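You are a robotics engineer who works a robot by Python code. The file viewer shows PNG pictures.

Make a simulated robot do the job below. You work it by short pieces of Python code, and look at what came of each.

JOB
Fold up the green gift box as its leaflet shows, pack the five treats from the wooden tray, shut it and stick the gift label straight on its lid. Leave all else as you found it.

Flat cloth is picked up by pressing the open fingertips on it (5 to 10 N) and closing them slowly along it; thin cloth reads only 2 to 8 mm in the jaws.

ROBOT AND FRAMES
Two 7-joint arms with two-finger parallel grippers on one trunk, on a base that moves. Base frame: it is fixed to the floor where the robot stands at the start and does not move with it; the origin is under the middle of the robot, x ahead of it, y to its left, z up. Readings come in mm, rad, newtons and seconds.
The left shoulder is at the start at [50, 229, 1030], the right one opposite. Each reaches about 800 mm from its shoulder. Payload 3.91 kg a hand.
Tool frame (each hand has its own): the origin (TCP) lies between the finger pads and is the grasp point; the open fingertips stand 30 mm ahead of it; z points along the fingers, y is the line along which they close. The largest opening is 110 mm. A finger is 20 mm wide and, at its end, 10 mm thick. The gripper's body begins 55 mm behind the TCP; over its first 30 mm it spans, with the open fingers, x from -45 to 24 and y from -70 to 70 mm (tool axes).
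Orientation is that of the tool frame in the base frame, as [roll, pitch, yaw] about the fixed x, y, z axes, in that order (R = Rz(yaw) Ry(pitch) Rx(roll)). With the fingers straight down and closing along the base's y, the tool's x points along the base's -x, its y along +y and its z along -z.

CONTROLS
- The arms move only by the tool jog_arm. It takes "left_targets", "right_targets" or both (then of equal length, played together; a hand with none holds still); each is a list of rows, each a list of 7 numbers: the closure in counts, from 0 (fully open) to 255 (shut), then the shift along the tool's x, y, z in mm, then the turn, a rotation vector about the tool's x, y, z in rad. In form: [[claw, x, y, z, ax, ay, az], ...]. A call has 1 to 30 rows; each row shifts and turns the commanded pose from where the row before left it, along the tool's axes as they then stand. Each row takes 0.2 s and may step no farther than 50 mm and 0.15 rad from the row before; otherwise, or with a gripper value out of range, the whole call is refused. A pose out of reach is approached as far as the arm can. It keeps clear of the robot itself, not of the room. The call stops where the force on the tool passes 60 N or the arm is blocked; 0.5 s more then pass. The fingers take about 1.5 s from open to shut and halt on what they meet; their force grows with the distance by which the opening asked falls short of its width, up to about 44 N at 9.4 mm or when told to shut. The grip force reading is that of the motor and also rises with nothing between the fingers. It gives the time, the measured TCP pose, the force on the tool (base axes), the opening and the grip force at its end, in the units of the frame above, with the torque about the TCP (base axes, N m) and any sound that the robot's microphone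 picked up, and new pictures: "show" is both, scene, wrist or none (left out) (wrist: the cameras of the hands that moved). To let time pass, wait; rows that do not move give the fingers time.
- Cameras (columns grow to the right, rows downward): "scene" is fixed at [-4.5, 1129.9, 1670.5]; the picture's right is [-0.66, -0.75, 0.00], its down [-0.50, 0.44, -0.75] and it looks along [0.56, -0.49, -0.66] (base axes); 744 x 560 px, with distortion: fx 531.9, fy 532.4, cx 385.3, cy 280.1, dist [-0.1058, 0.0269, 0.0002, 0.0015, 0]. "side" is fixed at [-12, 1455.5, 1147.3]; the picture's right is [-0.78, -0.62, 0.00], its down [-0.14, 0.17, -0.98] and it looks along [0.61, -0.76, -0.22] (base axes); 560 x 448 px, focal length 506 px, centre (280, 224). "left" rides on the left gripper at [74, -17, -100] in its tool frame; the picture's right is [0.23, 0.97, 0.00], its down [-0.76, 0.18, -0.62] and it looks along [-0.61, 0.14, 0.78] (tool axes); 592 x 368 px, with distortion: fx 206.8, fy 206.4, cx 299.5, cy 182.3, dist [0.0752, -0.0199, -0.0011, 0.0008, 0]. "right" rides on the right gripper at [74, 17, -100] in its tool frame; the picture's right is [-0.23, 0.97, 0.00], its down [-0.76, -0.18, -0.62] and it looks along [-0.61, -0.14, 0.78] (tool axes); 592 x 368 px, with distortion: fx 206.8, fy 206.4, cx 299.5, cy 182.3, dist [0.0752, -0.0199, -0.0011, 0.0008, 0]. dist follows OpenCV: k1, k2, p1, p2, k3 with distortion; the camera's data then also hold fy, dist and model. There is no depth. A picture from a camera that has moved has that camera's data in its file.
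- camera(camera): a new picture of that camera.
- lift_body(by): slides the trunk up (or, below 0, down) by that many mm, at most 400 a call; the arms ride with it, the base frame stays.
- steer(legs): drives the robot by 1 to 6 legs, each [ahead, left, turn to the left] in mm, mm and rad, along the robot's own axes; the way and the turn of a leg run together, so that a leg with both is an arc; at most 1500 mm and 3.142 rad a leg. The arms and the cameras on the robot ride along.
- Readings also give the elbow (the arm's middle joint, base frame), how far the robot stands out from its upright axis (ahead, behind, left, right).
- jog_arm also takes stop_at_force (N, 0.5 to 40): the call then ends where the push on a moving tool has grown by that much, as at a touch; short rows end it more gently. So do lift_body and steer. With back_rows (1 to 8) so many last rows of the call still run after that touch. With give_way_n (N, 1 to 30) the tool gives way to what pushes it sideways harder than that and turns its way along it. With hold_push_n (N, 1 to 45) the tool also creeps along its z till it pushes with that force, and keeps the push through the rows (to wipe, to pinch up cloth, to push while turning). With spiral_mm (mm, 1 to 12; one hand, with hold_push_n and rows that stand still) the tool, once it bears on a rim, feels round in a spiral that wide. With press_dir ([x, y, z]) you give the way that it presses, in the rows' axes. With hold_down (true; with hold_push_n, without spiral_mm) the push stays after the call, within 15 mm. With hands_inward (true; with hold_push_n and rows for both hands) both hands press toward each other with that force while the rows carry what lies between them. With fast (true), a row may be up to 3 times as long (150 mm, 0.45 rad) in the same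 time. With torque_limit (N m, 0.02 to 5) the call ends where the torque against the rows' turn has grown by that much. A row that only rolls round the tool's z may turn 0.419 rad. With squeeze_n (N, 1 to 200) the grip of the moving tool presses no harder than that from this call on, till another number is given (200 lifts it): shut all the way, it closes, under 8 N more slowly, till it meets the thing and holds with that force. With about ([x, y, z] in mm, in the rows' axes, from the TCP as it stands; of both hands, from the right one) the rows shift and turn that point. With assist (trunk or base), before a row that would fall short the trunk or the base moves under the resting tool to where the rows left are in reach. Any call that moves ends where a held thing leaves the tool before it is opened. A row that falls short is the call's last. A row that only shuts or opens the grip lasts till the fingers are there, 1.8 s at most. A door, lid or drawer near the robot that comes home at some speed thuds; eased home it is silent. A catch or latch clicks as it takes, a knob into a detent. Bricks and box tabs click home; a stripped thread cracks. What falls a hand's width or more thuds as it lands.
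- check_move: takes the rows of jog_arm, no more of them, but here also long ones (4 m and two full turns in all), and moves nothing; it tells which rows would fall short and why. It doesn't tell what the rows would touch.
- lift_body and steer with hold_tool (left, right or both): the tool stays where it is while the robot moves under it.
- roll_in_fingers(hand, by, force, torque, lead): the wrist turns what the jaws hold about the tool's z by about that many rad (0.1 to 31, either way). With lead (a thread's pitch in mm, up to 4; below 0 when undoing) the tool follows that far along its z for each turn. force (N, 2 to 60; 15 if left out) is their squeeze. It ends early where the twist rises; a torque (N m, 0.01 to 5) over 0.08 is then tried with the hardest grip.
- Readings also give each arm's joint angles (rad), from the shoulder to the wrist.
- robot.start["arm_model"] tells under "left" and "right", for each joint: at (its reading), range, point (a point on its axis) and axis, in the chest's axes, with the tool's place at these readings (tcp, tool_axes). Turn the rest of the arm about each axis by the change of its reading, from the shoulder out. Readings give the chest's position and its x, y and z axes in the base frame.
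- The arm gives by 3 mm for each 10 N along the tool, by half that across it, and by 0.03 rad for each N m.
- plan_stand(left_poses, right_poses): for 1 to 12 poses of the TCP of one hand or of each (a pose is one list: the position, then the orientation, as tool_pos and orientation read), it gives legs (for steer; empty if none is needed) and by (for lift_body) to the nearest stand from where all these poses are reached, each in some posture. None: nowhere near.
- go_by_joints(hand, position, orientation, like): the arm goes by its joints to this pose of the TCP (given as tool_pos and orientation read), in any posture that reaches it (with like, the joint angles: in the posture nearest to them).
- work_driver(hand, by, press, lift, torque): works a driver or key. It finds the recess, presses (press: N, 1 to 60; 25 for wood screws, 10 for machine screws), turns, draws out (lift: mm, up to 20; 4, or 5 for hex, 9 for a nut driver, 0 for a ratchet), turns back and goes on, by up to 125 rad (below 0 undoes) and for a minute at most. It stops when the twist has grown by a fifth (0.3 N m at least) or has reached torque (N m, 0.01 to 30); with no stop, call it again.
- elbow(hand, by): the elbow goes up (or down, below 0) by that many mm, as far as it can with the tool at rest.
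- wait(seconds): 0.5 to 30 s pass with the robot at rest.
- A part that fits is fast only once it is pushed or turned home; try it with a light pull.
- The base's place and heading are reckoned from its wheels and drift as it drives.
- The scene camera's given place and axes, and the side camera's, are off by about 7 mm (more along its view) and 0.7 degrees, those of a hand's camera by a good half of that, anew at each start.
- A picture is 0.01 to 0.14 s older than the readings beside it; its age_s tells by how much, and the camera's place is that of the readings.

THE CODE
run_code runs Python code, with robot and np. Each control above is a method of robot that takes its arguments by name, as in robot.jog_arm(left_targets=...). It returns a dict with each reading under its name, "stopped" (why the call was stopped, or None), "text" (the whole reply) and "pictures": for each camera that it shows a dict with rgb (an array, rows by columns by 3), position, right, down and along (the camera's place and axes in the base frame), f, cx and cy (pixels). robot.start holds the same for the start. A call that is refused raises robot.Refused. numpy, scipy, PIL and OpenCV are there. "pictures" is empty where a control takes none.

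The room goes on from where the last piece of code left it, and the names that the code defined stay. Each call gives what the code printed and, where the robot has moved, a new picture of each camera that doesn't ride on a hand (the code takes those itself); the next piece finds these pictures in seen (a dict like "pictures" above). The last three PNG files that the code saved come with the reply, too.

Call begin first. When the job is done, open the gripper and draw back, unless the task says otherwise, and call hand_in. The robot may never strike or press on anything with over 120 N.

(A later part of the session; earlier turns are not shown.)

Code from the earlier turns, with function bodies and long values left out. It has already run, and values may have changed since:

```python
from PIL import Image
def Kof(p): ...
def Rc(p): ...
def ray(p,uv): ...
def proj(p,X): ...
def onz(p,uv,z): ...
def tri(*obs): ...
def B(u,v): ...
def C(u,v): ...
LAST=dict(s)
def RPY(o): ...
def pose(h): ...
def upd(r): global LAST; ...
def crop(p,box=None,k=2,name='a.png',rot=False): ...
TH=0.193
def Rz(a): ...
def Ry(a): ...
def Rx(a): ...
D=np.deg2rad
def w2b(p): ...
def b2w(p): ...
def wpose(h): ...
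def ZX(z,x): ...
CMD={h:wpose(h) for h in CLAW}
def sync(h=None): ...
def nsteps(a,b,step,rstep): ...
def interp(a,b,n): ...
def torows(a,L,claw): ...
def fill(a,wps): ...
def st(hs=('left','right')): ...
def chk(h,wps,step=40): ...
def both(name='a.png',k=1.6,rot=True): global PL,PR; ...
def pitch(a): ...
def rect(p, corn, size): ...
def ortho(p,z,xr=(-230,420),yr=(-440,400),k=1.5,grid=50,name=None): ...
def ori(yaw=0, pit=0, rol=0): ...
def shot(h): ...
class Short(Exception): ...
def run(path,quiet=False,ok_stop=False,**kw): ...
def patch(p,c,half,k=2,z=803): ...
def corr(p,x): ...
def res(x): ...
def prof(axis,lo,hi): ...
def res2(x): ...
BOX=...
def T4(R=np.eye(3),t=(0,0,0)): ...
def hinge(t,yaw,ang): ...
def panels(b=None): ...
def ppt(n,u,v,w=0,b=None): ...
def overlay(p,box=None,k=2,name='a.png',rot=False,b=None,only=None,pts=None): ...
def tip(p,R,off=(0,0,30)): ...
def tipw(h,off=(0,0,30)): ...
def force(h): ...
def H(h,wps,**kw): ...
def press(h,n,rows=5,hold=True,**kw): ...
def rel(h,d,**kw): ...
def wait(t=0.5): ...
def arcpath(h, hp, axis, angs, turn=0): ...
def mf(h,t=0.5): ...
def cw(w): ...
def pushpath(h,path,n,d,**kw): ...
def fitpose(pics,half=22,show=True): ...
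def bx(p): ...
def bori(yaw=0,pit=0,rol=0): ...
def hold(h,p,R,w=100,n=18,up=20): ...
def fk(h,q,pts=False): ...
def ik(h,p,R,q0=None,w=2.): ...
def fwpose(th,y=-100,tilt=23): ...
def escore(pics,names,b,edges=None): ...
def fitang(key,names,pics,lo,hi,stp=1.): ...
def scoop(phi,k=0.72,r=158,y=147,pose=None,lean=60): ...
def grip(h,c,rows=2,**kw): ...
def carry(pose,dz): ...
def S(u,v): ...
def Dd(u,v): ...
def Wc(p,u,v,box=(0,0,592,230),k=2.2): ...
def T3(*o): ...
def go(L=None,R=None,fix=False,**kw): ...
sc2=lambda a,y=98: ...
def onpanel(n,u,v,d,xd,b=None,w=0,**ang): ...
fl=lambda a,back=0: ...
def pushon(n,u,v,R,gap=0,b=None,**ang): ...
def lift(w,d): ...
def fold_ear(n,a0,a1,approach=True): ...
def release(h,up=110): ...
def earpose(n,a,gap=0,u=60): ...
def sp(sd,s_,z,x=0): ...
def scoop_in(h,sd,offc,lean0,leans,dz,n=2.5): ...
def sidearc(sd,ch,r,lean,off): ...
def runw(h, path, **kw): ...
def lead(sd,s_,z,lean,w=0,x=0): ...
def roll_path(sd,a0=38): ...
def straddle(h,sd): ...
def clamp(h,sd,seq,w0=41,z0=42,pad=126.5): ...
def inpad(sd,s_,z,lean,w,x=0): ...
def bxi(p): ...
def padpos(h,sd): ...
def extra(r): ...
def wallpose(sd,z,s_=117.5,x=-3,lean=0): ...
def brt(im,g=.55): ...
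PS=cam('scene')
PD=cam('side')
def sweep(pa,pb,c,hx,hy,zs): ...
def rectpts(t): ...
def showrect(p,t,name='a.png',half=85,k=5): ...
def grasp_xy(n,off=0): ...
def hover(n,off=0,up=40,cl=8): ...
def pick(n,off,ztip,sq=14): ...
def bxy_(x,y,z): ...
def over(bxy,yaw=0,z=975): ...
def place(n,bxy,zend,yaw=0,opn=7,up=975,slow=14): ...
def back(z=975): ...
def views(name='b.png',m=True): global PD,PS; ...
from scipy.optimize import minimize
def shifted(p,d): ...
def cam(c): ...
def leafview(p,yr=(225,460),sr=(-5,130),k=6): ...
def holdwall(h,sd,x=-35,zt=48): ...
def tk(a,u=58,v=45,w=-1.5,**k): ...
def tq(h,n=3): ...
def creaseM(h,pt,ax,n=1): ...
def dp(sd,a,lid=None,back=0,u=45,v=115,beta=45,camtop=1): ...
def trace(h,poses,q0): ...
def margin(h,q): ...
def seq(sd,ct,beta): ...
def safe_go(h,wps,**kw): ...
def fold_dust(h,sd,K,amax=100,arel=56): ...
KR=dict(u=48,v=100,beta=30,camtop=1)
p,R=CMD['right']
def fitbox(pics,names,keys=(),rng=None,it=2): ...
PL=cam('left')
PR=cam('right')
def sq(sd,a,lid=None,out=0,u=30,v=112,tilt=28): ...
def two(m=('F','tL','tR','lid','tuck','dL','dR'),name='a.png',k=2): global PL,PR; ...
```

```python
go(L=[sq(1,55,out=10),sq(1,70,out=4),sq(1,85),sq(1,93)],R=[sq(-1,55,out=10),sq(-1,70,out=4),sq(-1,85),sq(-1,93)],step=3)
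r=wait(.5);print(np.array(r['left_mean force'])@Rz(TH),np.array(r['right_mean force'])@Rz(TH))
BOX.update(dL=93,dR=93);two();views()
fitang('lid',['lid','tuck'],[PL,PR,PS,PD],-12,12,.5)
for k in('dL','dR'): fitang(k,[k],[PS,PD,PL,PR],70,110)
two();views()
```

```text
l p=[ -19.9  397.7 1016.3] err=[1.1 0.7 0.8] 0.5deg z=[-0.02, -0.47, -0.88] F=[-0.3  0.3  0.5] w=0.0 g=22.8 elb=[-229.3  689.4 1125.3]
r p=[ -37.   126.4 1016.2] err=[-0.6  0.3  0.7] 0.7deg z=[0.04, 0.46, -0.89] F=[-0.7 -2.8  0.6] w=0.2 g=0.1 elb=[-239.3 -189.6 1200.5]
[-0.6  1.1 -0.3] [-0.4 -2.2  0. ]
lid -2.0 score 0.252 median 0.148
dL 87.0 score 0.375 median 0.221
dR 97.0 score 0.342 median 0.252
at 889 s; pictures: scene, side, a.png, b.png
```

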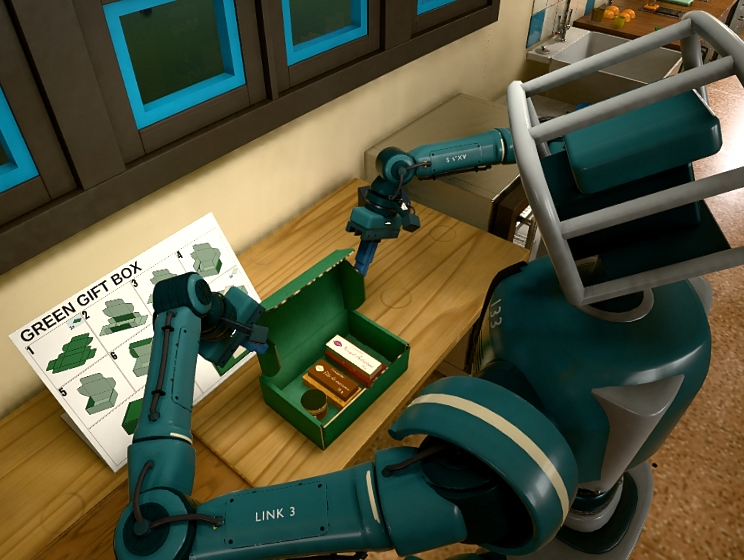

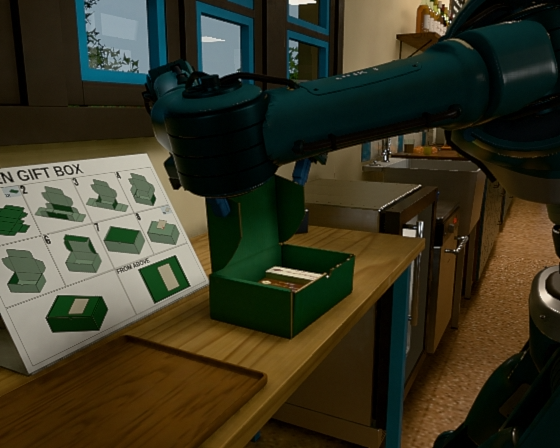

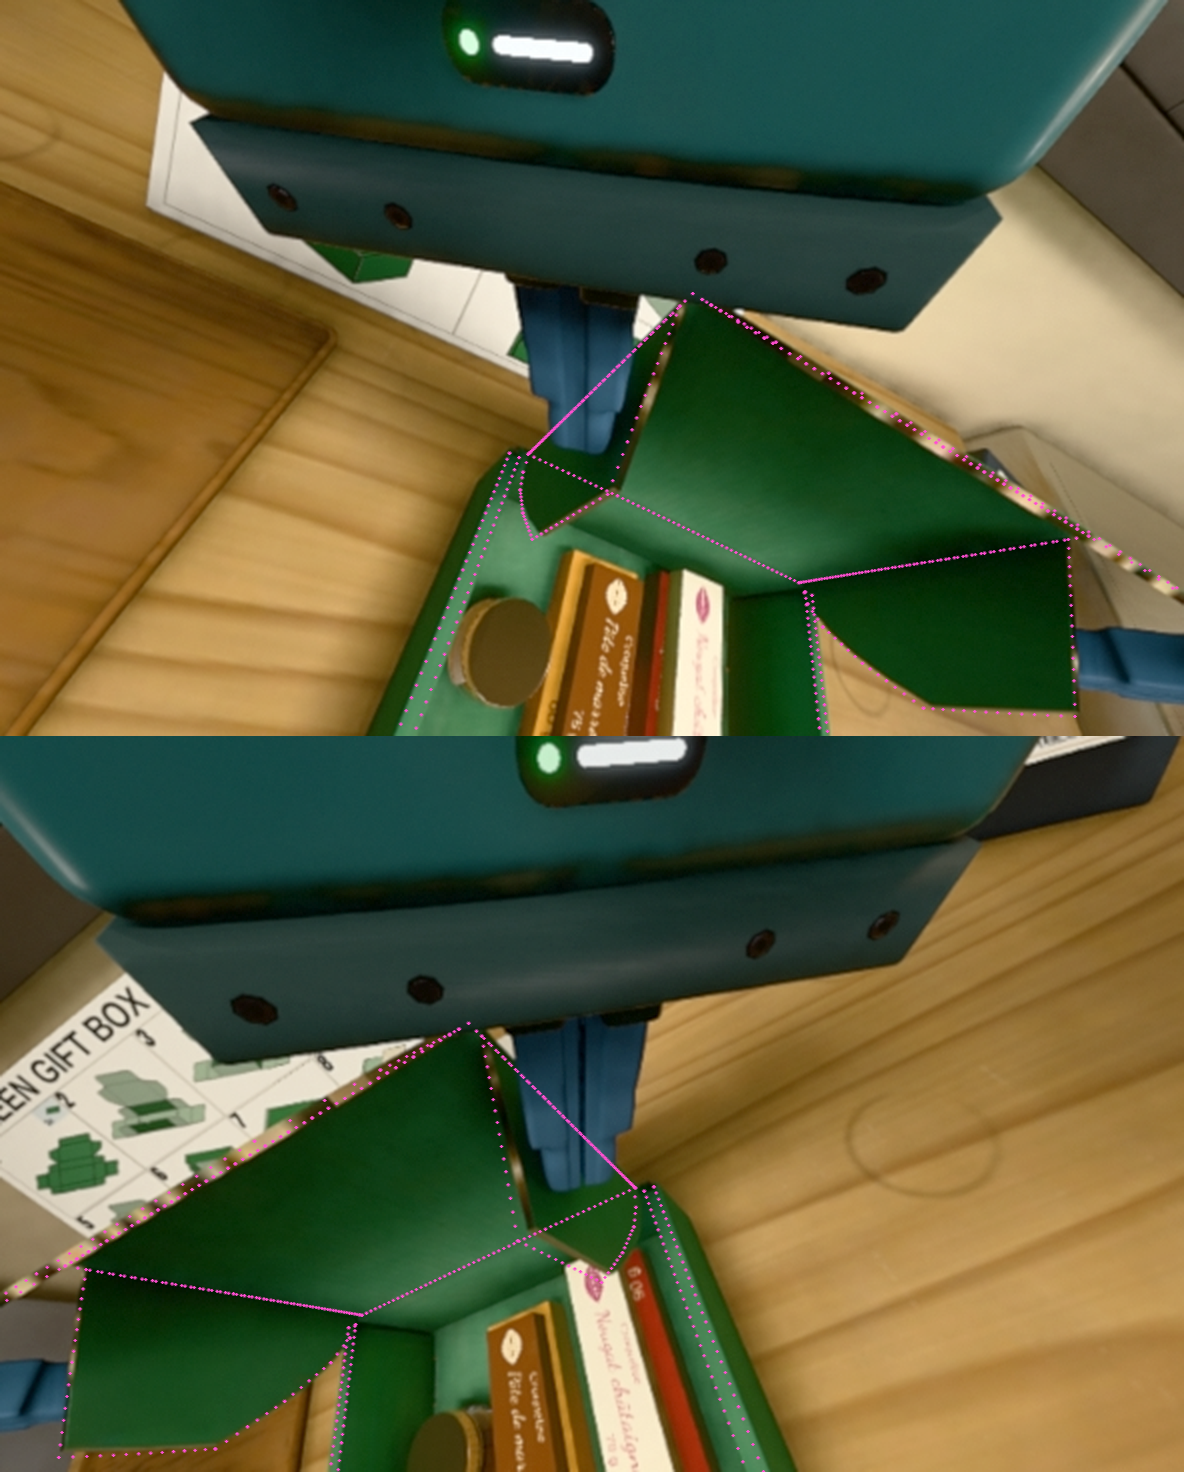

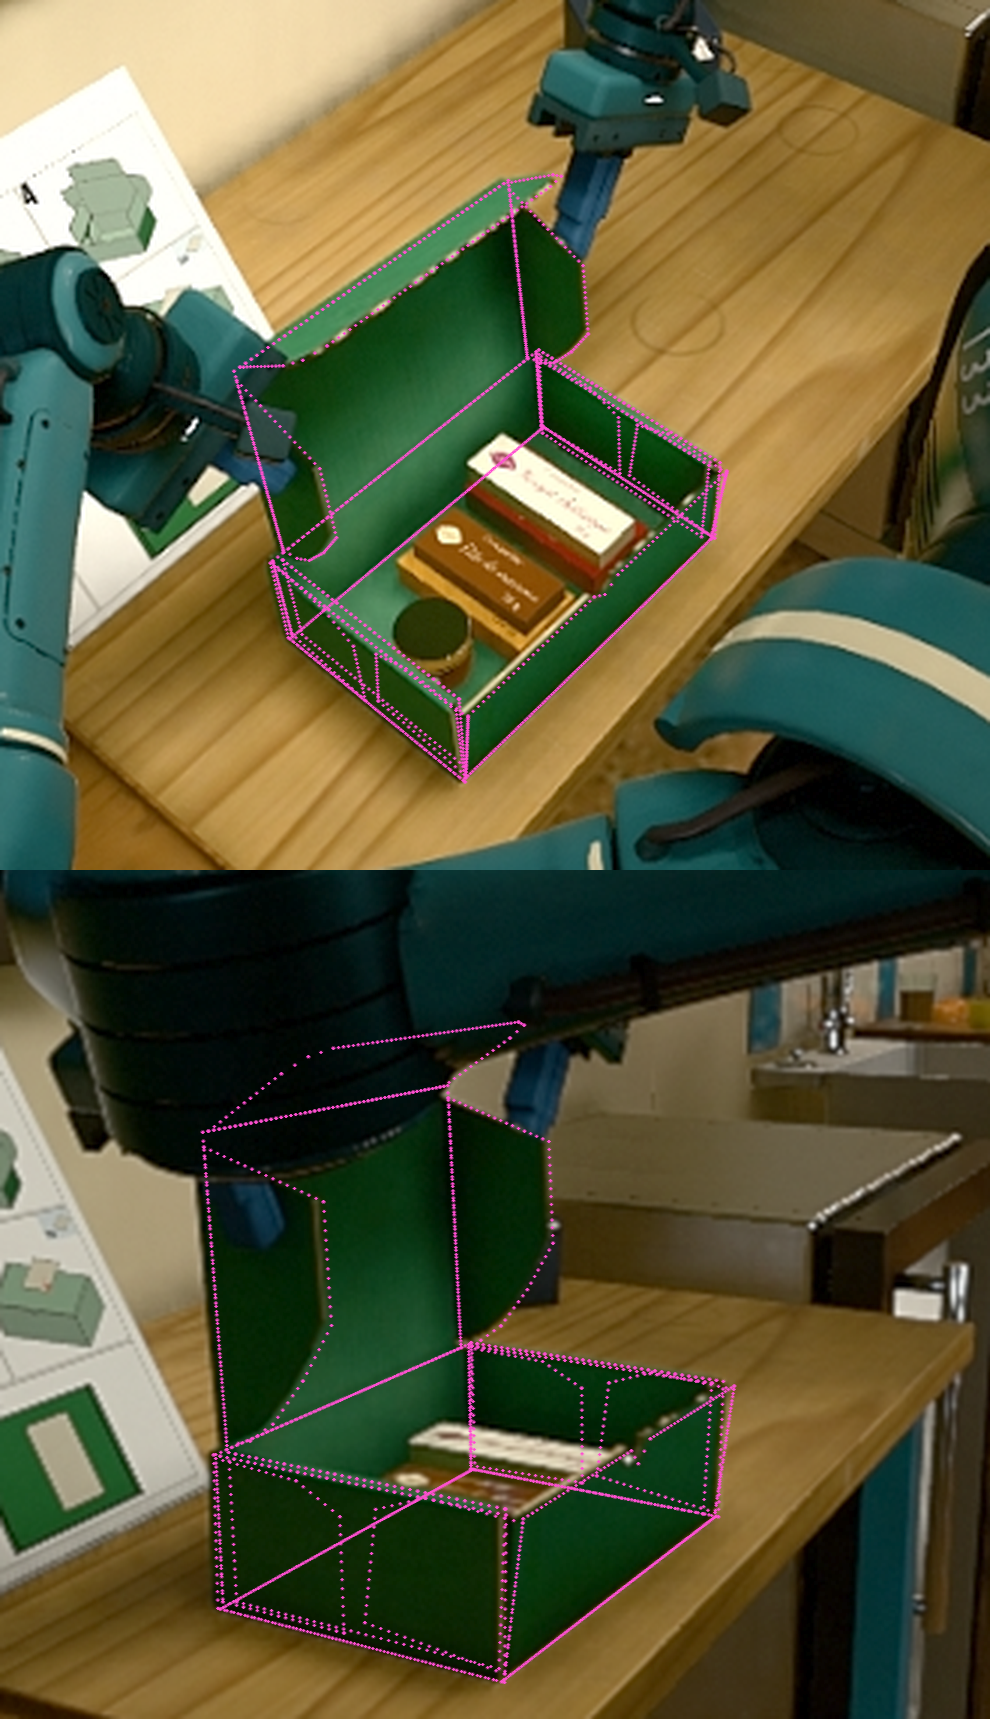

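```python
OL,OR=-4.5,0.
BOX['lid']=-2
go(L=[sq(1,93,out=OL)],R=[sq(-1,93,out=OR)],step=2,quiet=True)
def lidto(l0,l1,stp=1.5):
    Ls=np.linspace(l0,l1,int(abs(l1-l0)/stp)+1)[1:]
    run({'left':[sq(1,93,l,out=OL) for l in Ls],'right':[sq(-1,93,l,out=OR) for l in Ls]})
    r=wait(.5);print(np.array(r['left_mean force'])@Rz(TH),np.array(r['right_mean force'])@Rz(TH))
def remeasure(lo,hi,pose=True,flaps=True):
    two();views();P=[PL,PR,PS,PD]
    if pose: fitbox(P,['F','sL','sR','tL','tR'],rng=((5,1),(4,1),(2,.5)),it=1)
    fitang('lid',['lid','tuck'],P,lo,hi,.5)
    if flaps:
        for k in('dL','dR'): fitang(k,[k],P,75,110)
    two();views()
PB0=list(BOX['pose'])
lidto(-2,16);remeasure(0,22,pose=False)
```

```text
l p=[ -53.9  394.9 1002.7] err=[ 0.3  0.6 -0.3] 0.6deg z=[-0.02, -0.48, -0.88] F=[0.7 2.2 1.6] w=0.0 g=24.1 elb=[-247.4  708.3 1121.4]
r p=[ -69.8  127.2 1004.6] err=[-0.5 -0.8  1.6] 0.6deg z=[0.04, 0.47, -0.88] F=[ 1.1 -2.3  1.5] w=0.3 g=0.0 elb=[-252.8 -204.9 1195.7]
[0.2 2.1 1.6] [ 0.3 -1.2  1. ]
lid 12.0 score 0.23 median 0.136
dL 92.0 score 0.308 median 0.208
dR 89.0 score 0.345 median 0.26
at 893 s; pictures: scene, side, a.png, b.png
```

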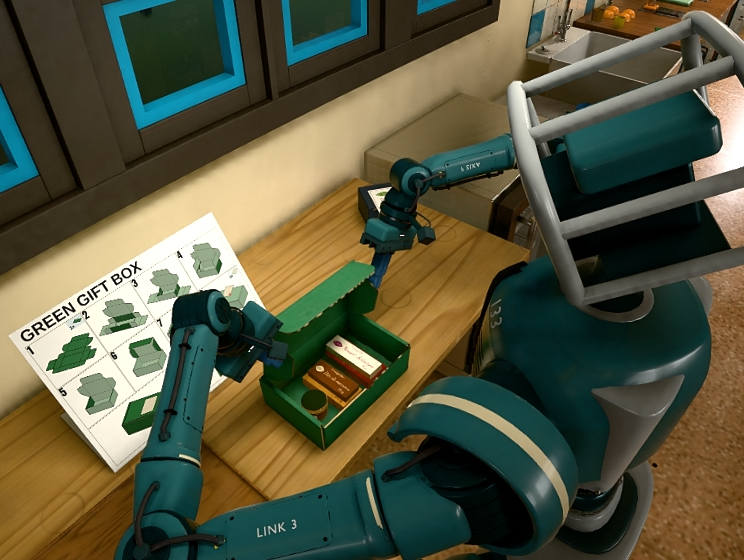

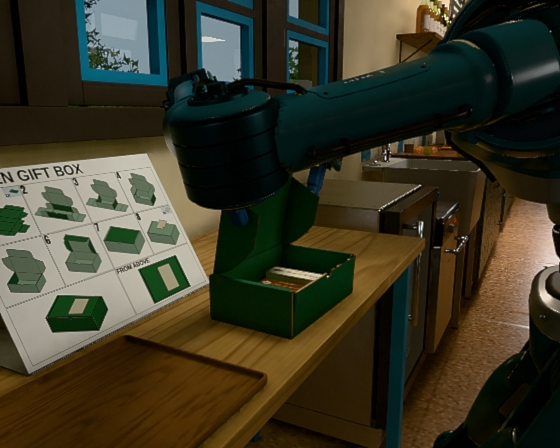

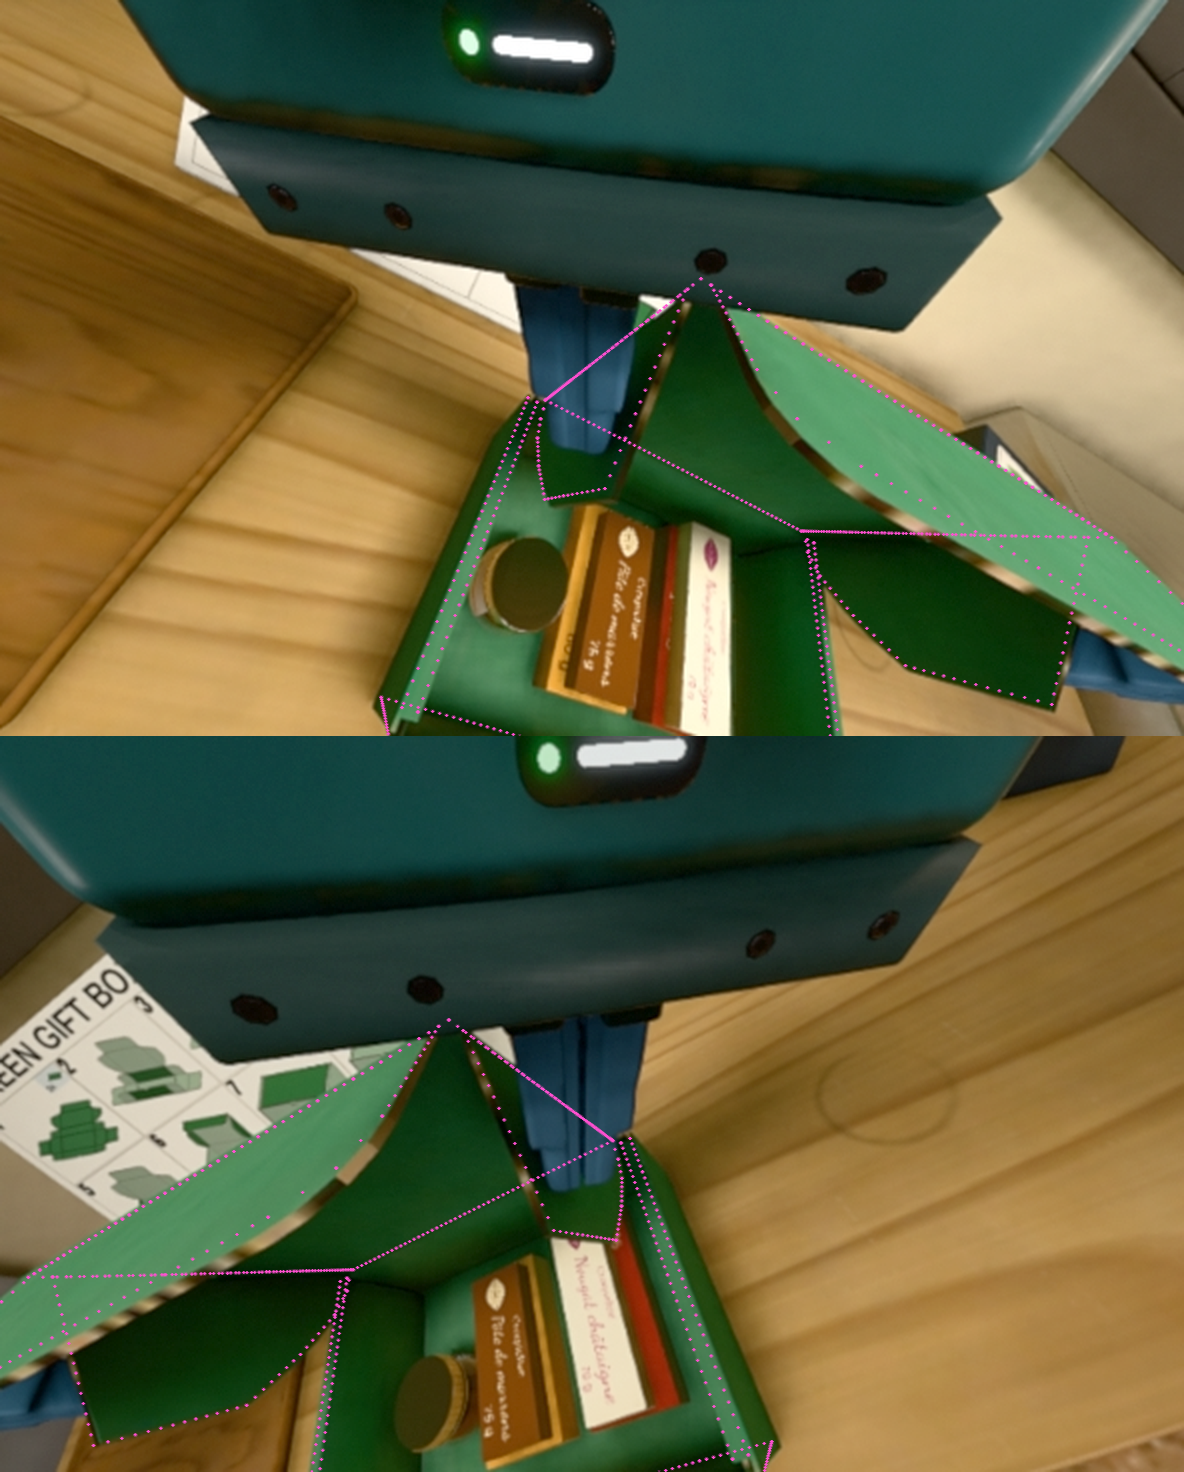

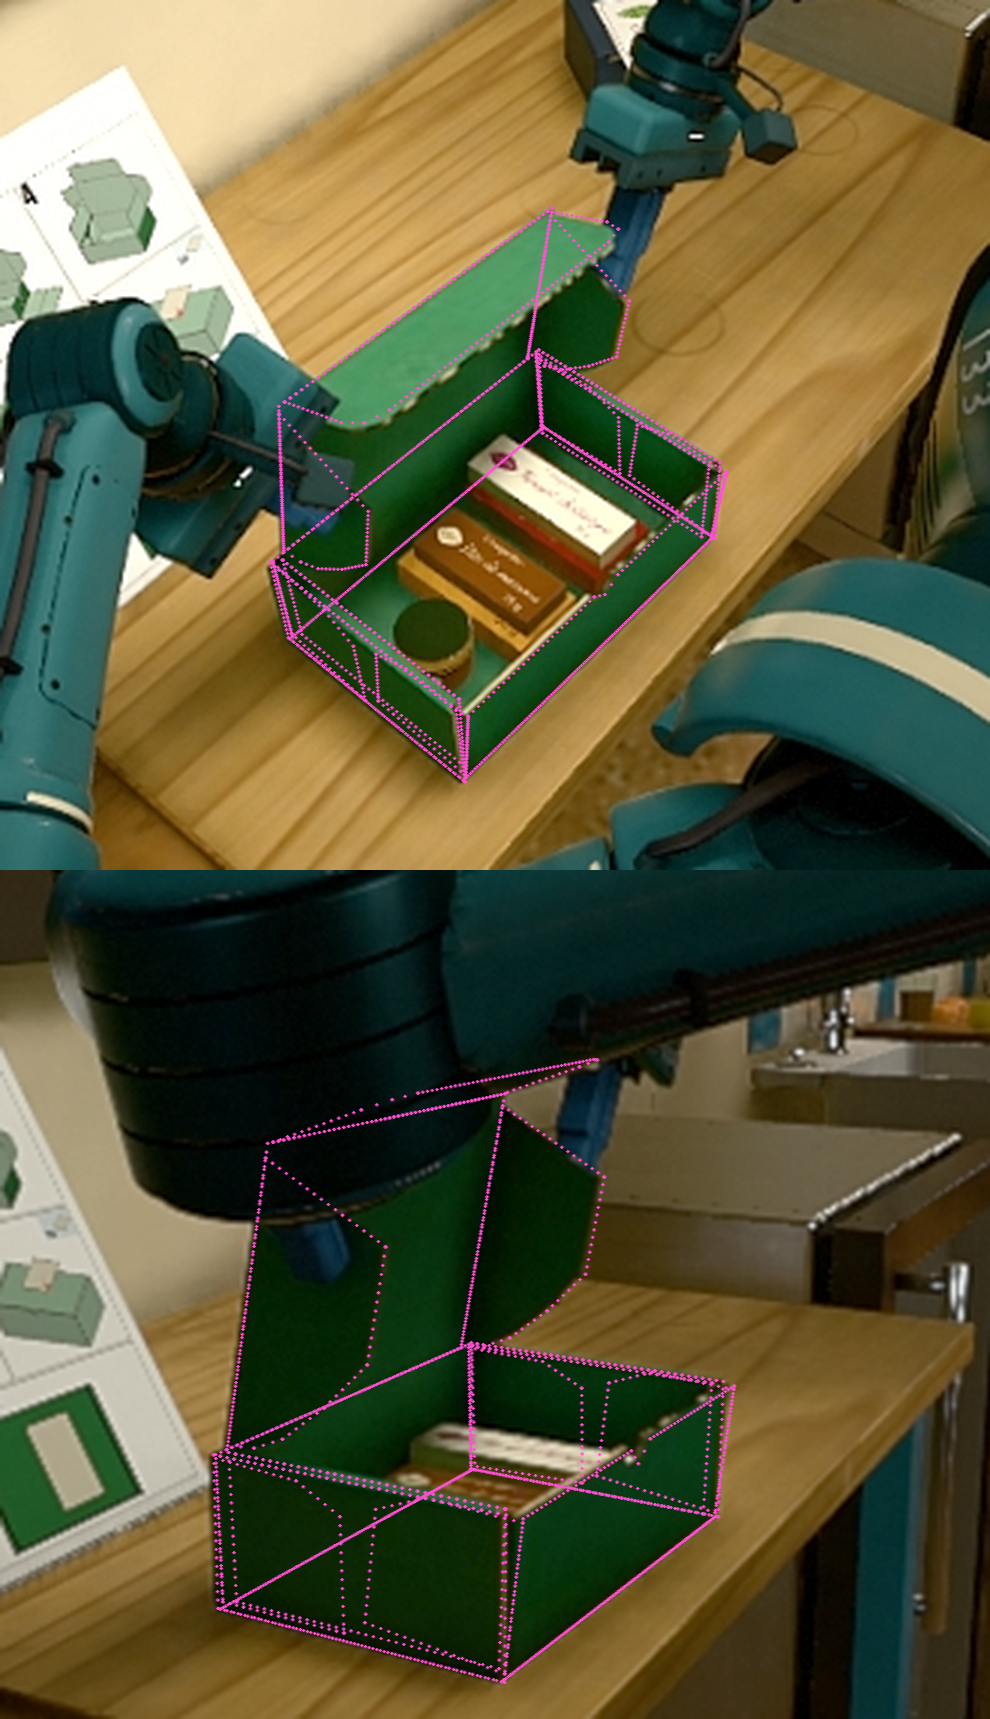

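```python
lidto(16,3)
go(L=[sq(1,93,3,out=20),sq(1,93,3,out=70)],R=[sq(-1,93,3,out=20),sq(-1,93,3,out=70)],step=10,quiet=True)
wait(.5);two();views();P=[PL,PR,PS,PD]
fitbox(P,['F','sL','sR','tL','tR'],rng=((5,1),(4,1),(2,.5)),it=1)
fitang('lid',['lid','tuck'],P,-6,10,.5)
for k in('dL','dR'): fitang(k,[k],P,35,80)
WV=46.4
def vb(sd,lid,out=0,behind=0,up=0,UA=105,dl=15,gam=35,inw=3,camout=None):
    T=panels({**BOX,'lid':lid})['lid'][0];U,V,Wn=T[:3,0],T[:3,1],T[:3,2]
    a=np.cos(D(dl))*U-np.sin(D(dl))*Wn;f=-np.cos(D(dl))*Wn-np.sin(D(dl))*U
    c=np.cos(D(gam))*f-sd*np.sin(D(gam))*V;t=np.sin(D(gam))*f+sd*np.cos(D(gam))*V
    A=(T@[UA,sd*(114.3-inw+out-WV*np.sin(D(gam))),-3-behind,1])[:3]+up*a
    cen=A-WV/2*c+10*t
    if camout is None: camout=sd>0
    return (cen+30*a,ZX(-a,t if camout else -t))
for h,sd in(('left',1),('right',-1)):
    for co in(True,False):
        w=[vb(sd,0,out=60,up=40,camout=co),vb(sd,0,out=45,camout=co)]+[vb(sd,l,camout=co) for l in(0,15,30,45,60)]
        print(co,end=' ');chk(h,w)
two();views()
```

```text
l p=[ -29.1  393.4 1013.6] err=[1.  0.5 0.4] 0.6deg z=[-0.02, -0.48, -0.88] F=[0.1 1.9 0.9] w=0.0 g=23.9 elb=[-229.7  692.6 1127.1]
r p=[ -46.8  126.6 1014.3] err=[-1.7 -0.   1.1] 0.5deg z=[0.03, 0.46, -0.89] F=[-0.7 -1.  -0.7] w=0.4 g=0.1 elb=[-241.  -197.2 1202.7]
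[1.  1.1 0.9] [-0.8 -1.  -1.4]
[-73.9, 262.8, -2.8] () 0.281
lid 2.0 score 0.259 median 0.151
dL 70.0 score 0.313 median 0.182
dR 74.0 score 0.324 median 0.226
True left every row is in reach
False left every row is in reach
True right right hand would fall short: row 1, 2, 3, 4, 5, 6, 7 (row 1: joint 7 at its end (1 is at the shoulder); short by 56.0 mm and 1.466 rad; another posture of the arm reaches the last pose; with assist the robot looks for a place from which the rows are in reach)
False right every row is in reach
at 898 s; pictures: scene, side, a.png, b.png
```

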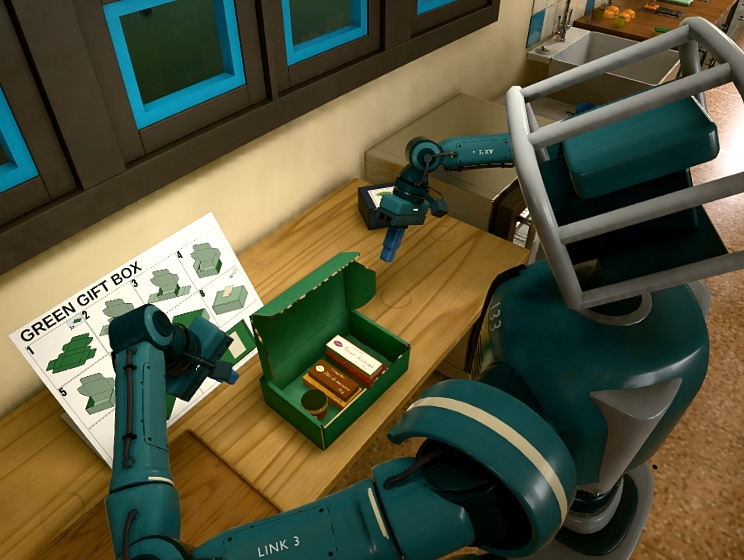

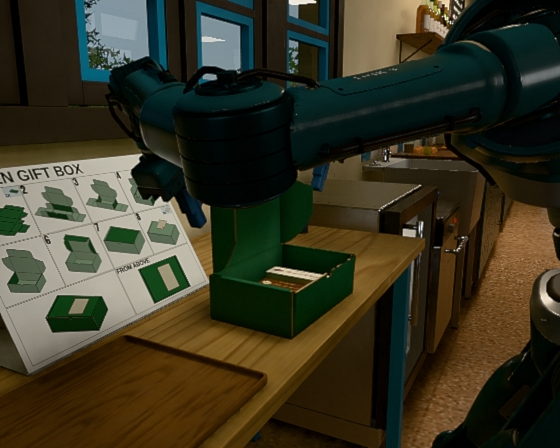

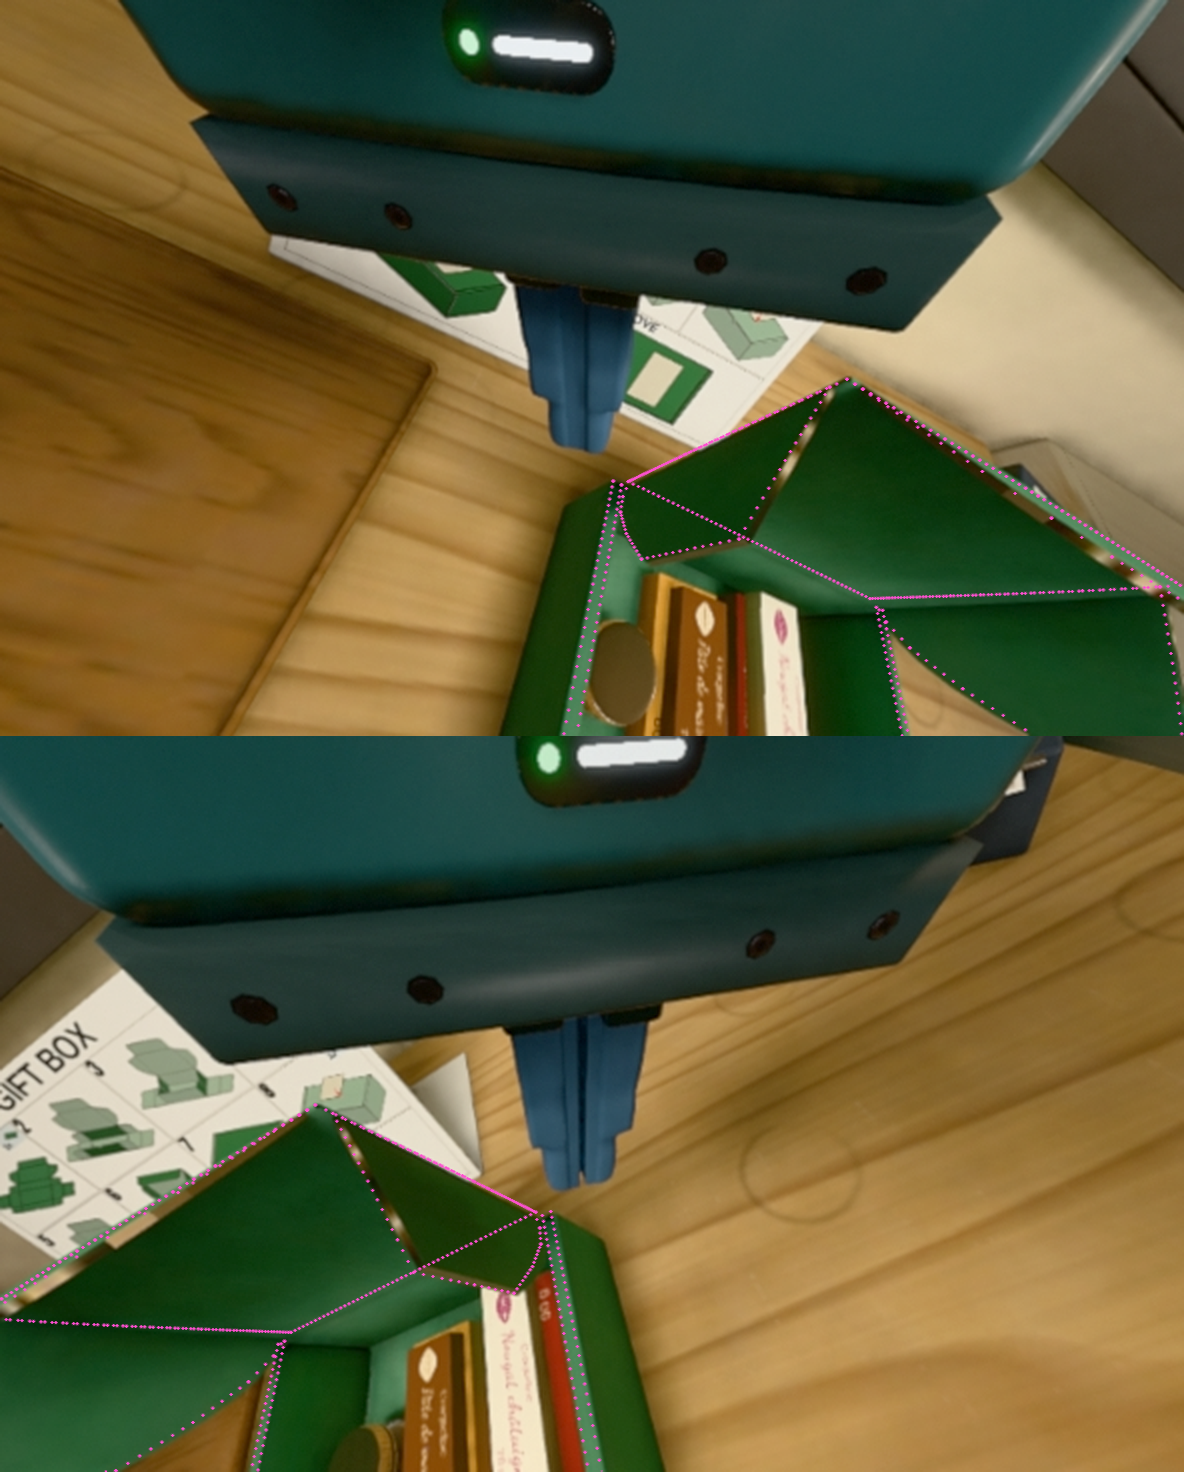

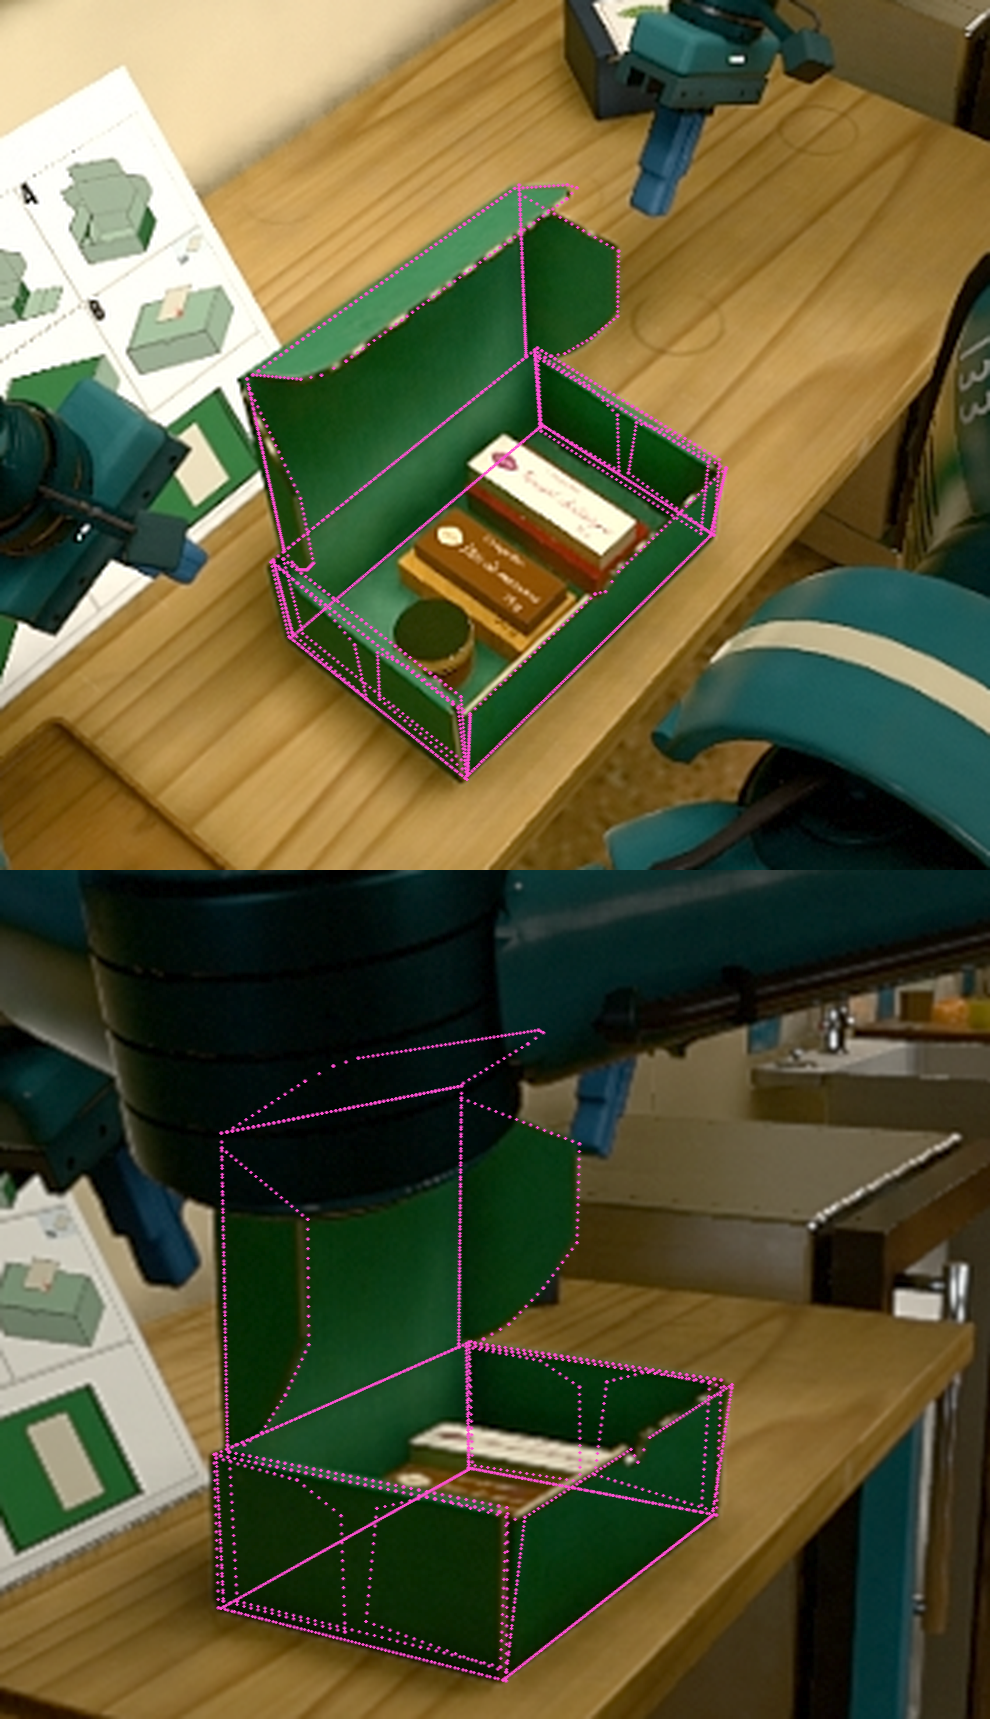

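```python
l0=BOX['lid']
pl,pr=CMD['left'][0],CMD['right'][0]
go(L=[(pl+[0,10,50],ori(-60,0,-10)),vb(1,l0,out=70,up=40,behind=6),vb(1,l0,out=40,behind=6)],R=[(pr+[0,-10,50],ori(-30,0,10)),vb(-1,l0,out=70,up=40,behind=6),vb(-1,l0,out=40,behind=6)],cl=cw(WV),cr=cw(WV),fix=True,step=25)
go(L=[vb(1,l0,out=15,behind=5),vb(1,l0,out=2,behind=3)],R=[vb(-1,l0,out=15,behind=5),vb(-1,l0,out=2,behind=3)],step=4)
BOX.update(dL=92,dR=92);wait(.5)
def two(m=('F','tL','tR','lid','tuck','dL','dR'),name='a.png',k=2,rot=True):
    global PL,PR
    PL=cam('left');PR=cam('right')
    Image.fromarray(brt(np.vstack([overlay(p,None,k,None,rot=rot,only=m) for p in(PL,PR)]),.8)).save(name)
remeasure(-4,10,pose=False)
```

```text
l p=[  15.1  405.4 1018.9] err=[-1.4  0.7  1.2] 0.1deg z=[-0.25, 0.01, -0.97] F=[ 0.7  0.1 -0.4] w=46.8 g=0.0 elb=[-163.6  600.6 1196.7]
r p=[   2.2  113.1 1017.3] err=[ 0.1  0.4 -0.4] 0.3deg z=[-0.25, 0.01, -0.97] F=[ 0.3 -0.4  0.4] w=46.9 g=0.0 elb=[-174.7  -87.9 1225.7]
l p=[  17.3  405.  1017.8] err=[0.7 0.3 0.1] 0.2deg z=[-0.25, 0.01, -0.97] F=[-0.1 -0.2  0.2] w=46.8 g=0.0 elb=[-163.1  597.8 1194.6]
l p=[  13.4  368.5 1017.7] err=[1.7 1.6 0. ] 0.1deg z=[-0.25, 0.01, -0.97] F=[-0.8  2.   0. ] w=46.8 g=0.5 elb=[-155.8  574.1 1194.1]
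r p=[   2.3  150.6 1017.3] err=[ 1.3 -0.2 -0.4] 0.4deg z=[-0.25, 0.01, -0.97] F=[ 0.5 -2.2 -0.3] w=47.1 g=0.4 elb=[-164.3  -60.5 1226.8]
lid 1.5 score 0.239 median 0.141
dL 86.0 score 0.283 median 0.164
dR 94.0 score 0.242 median 0.184
at 906 s; pictures: scene, side, a.png, b.png
```

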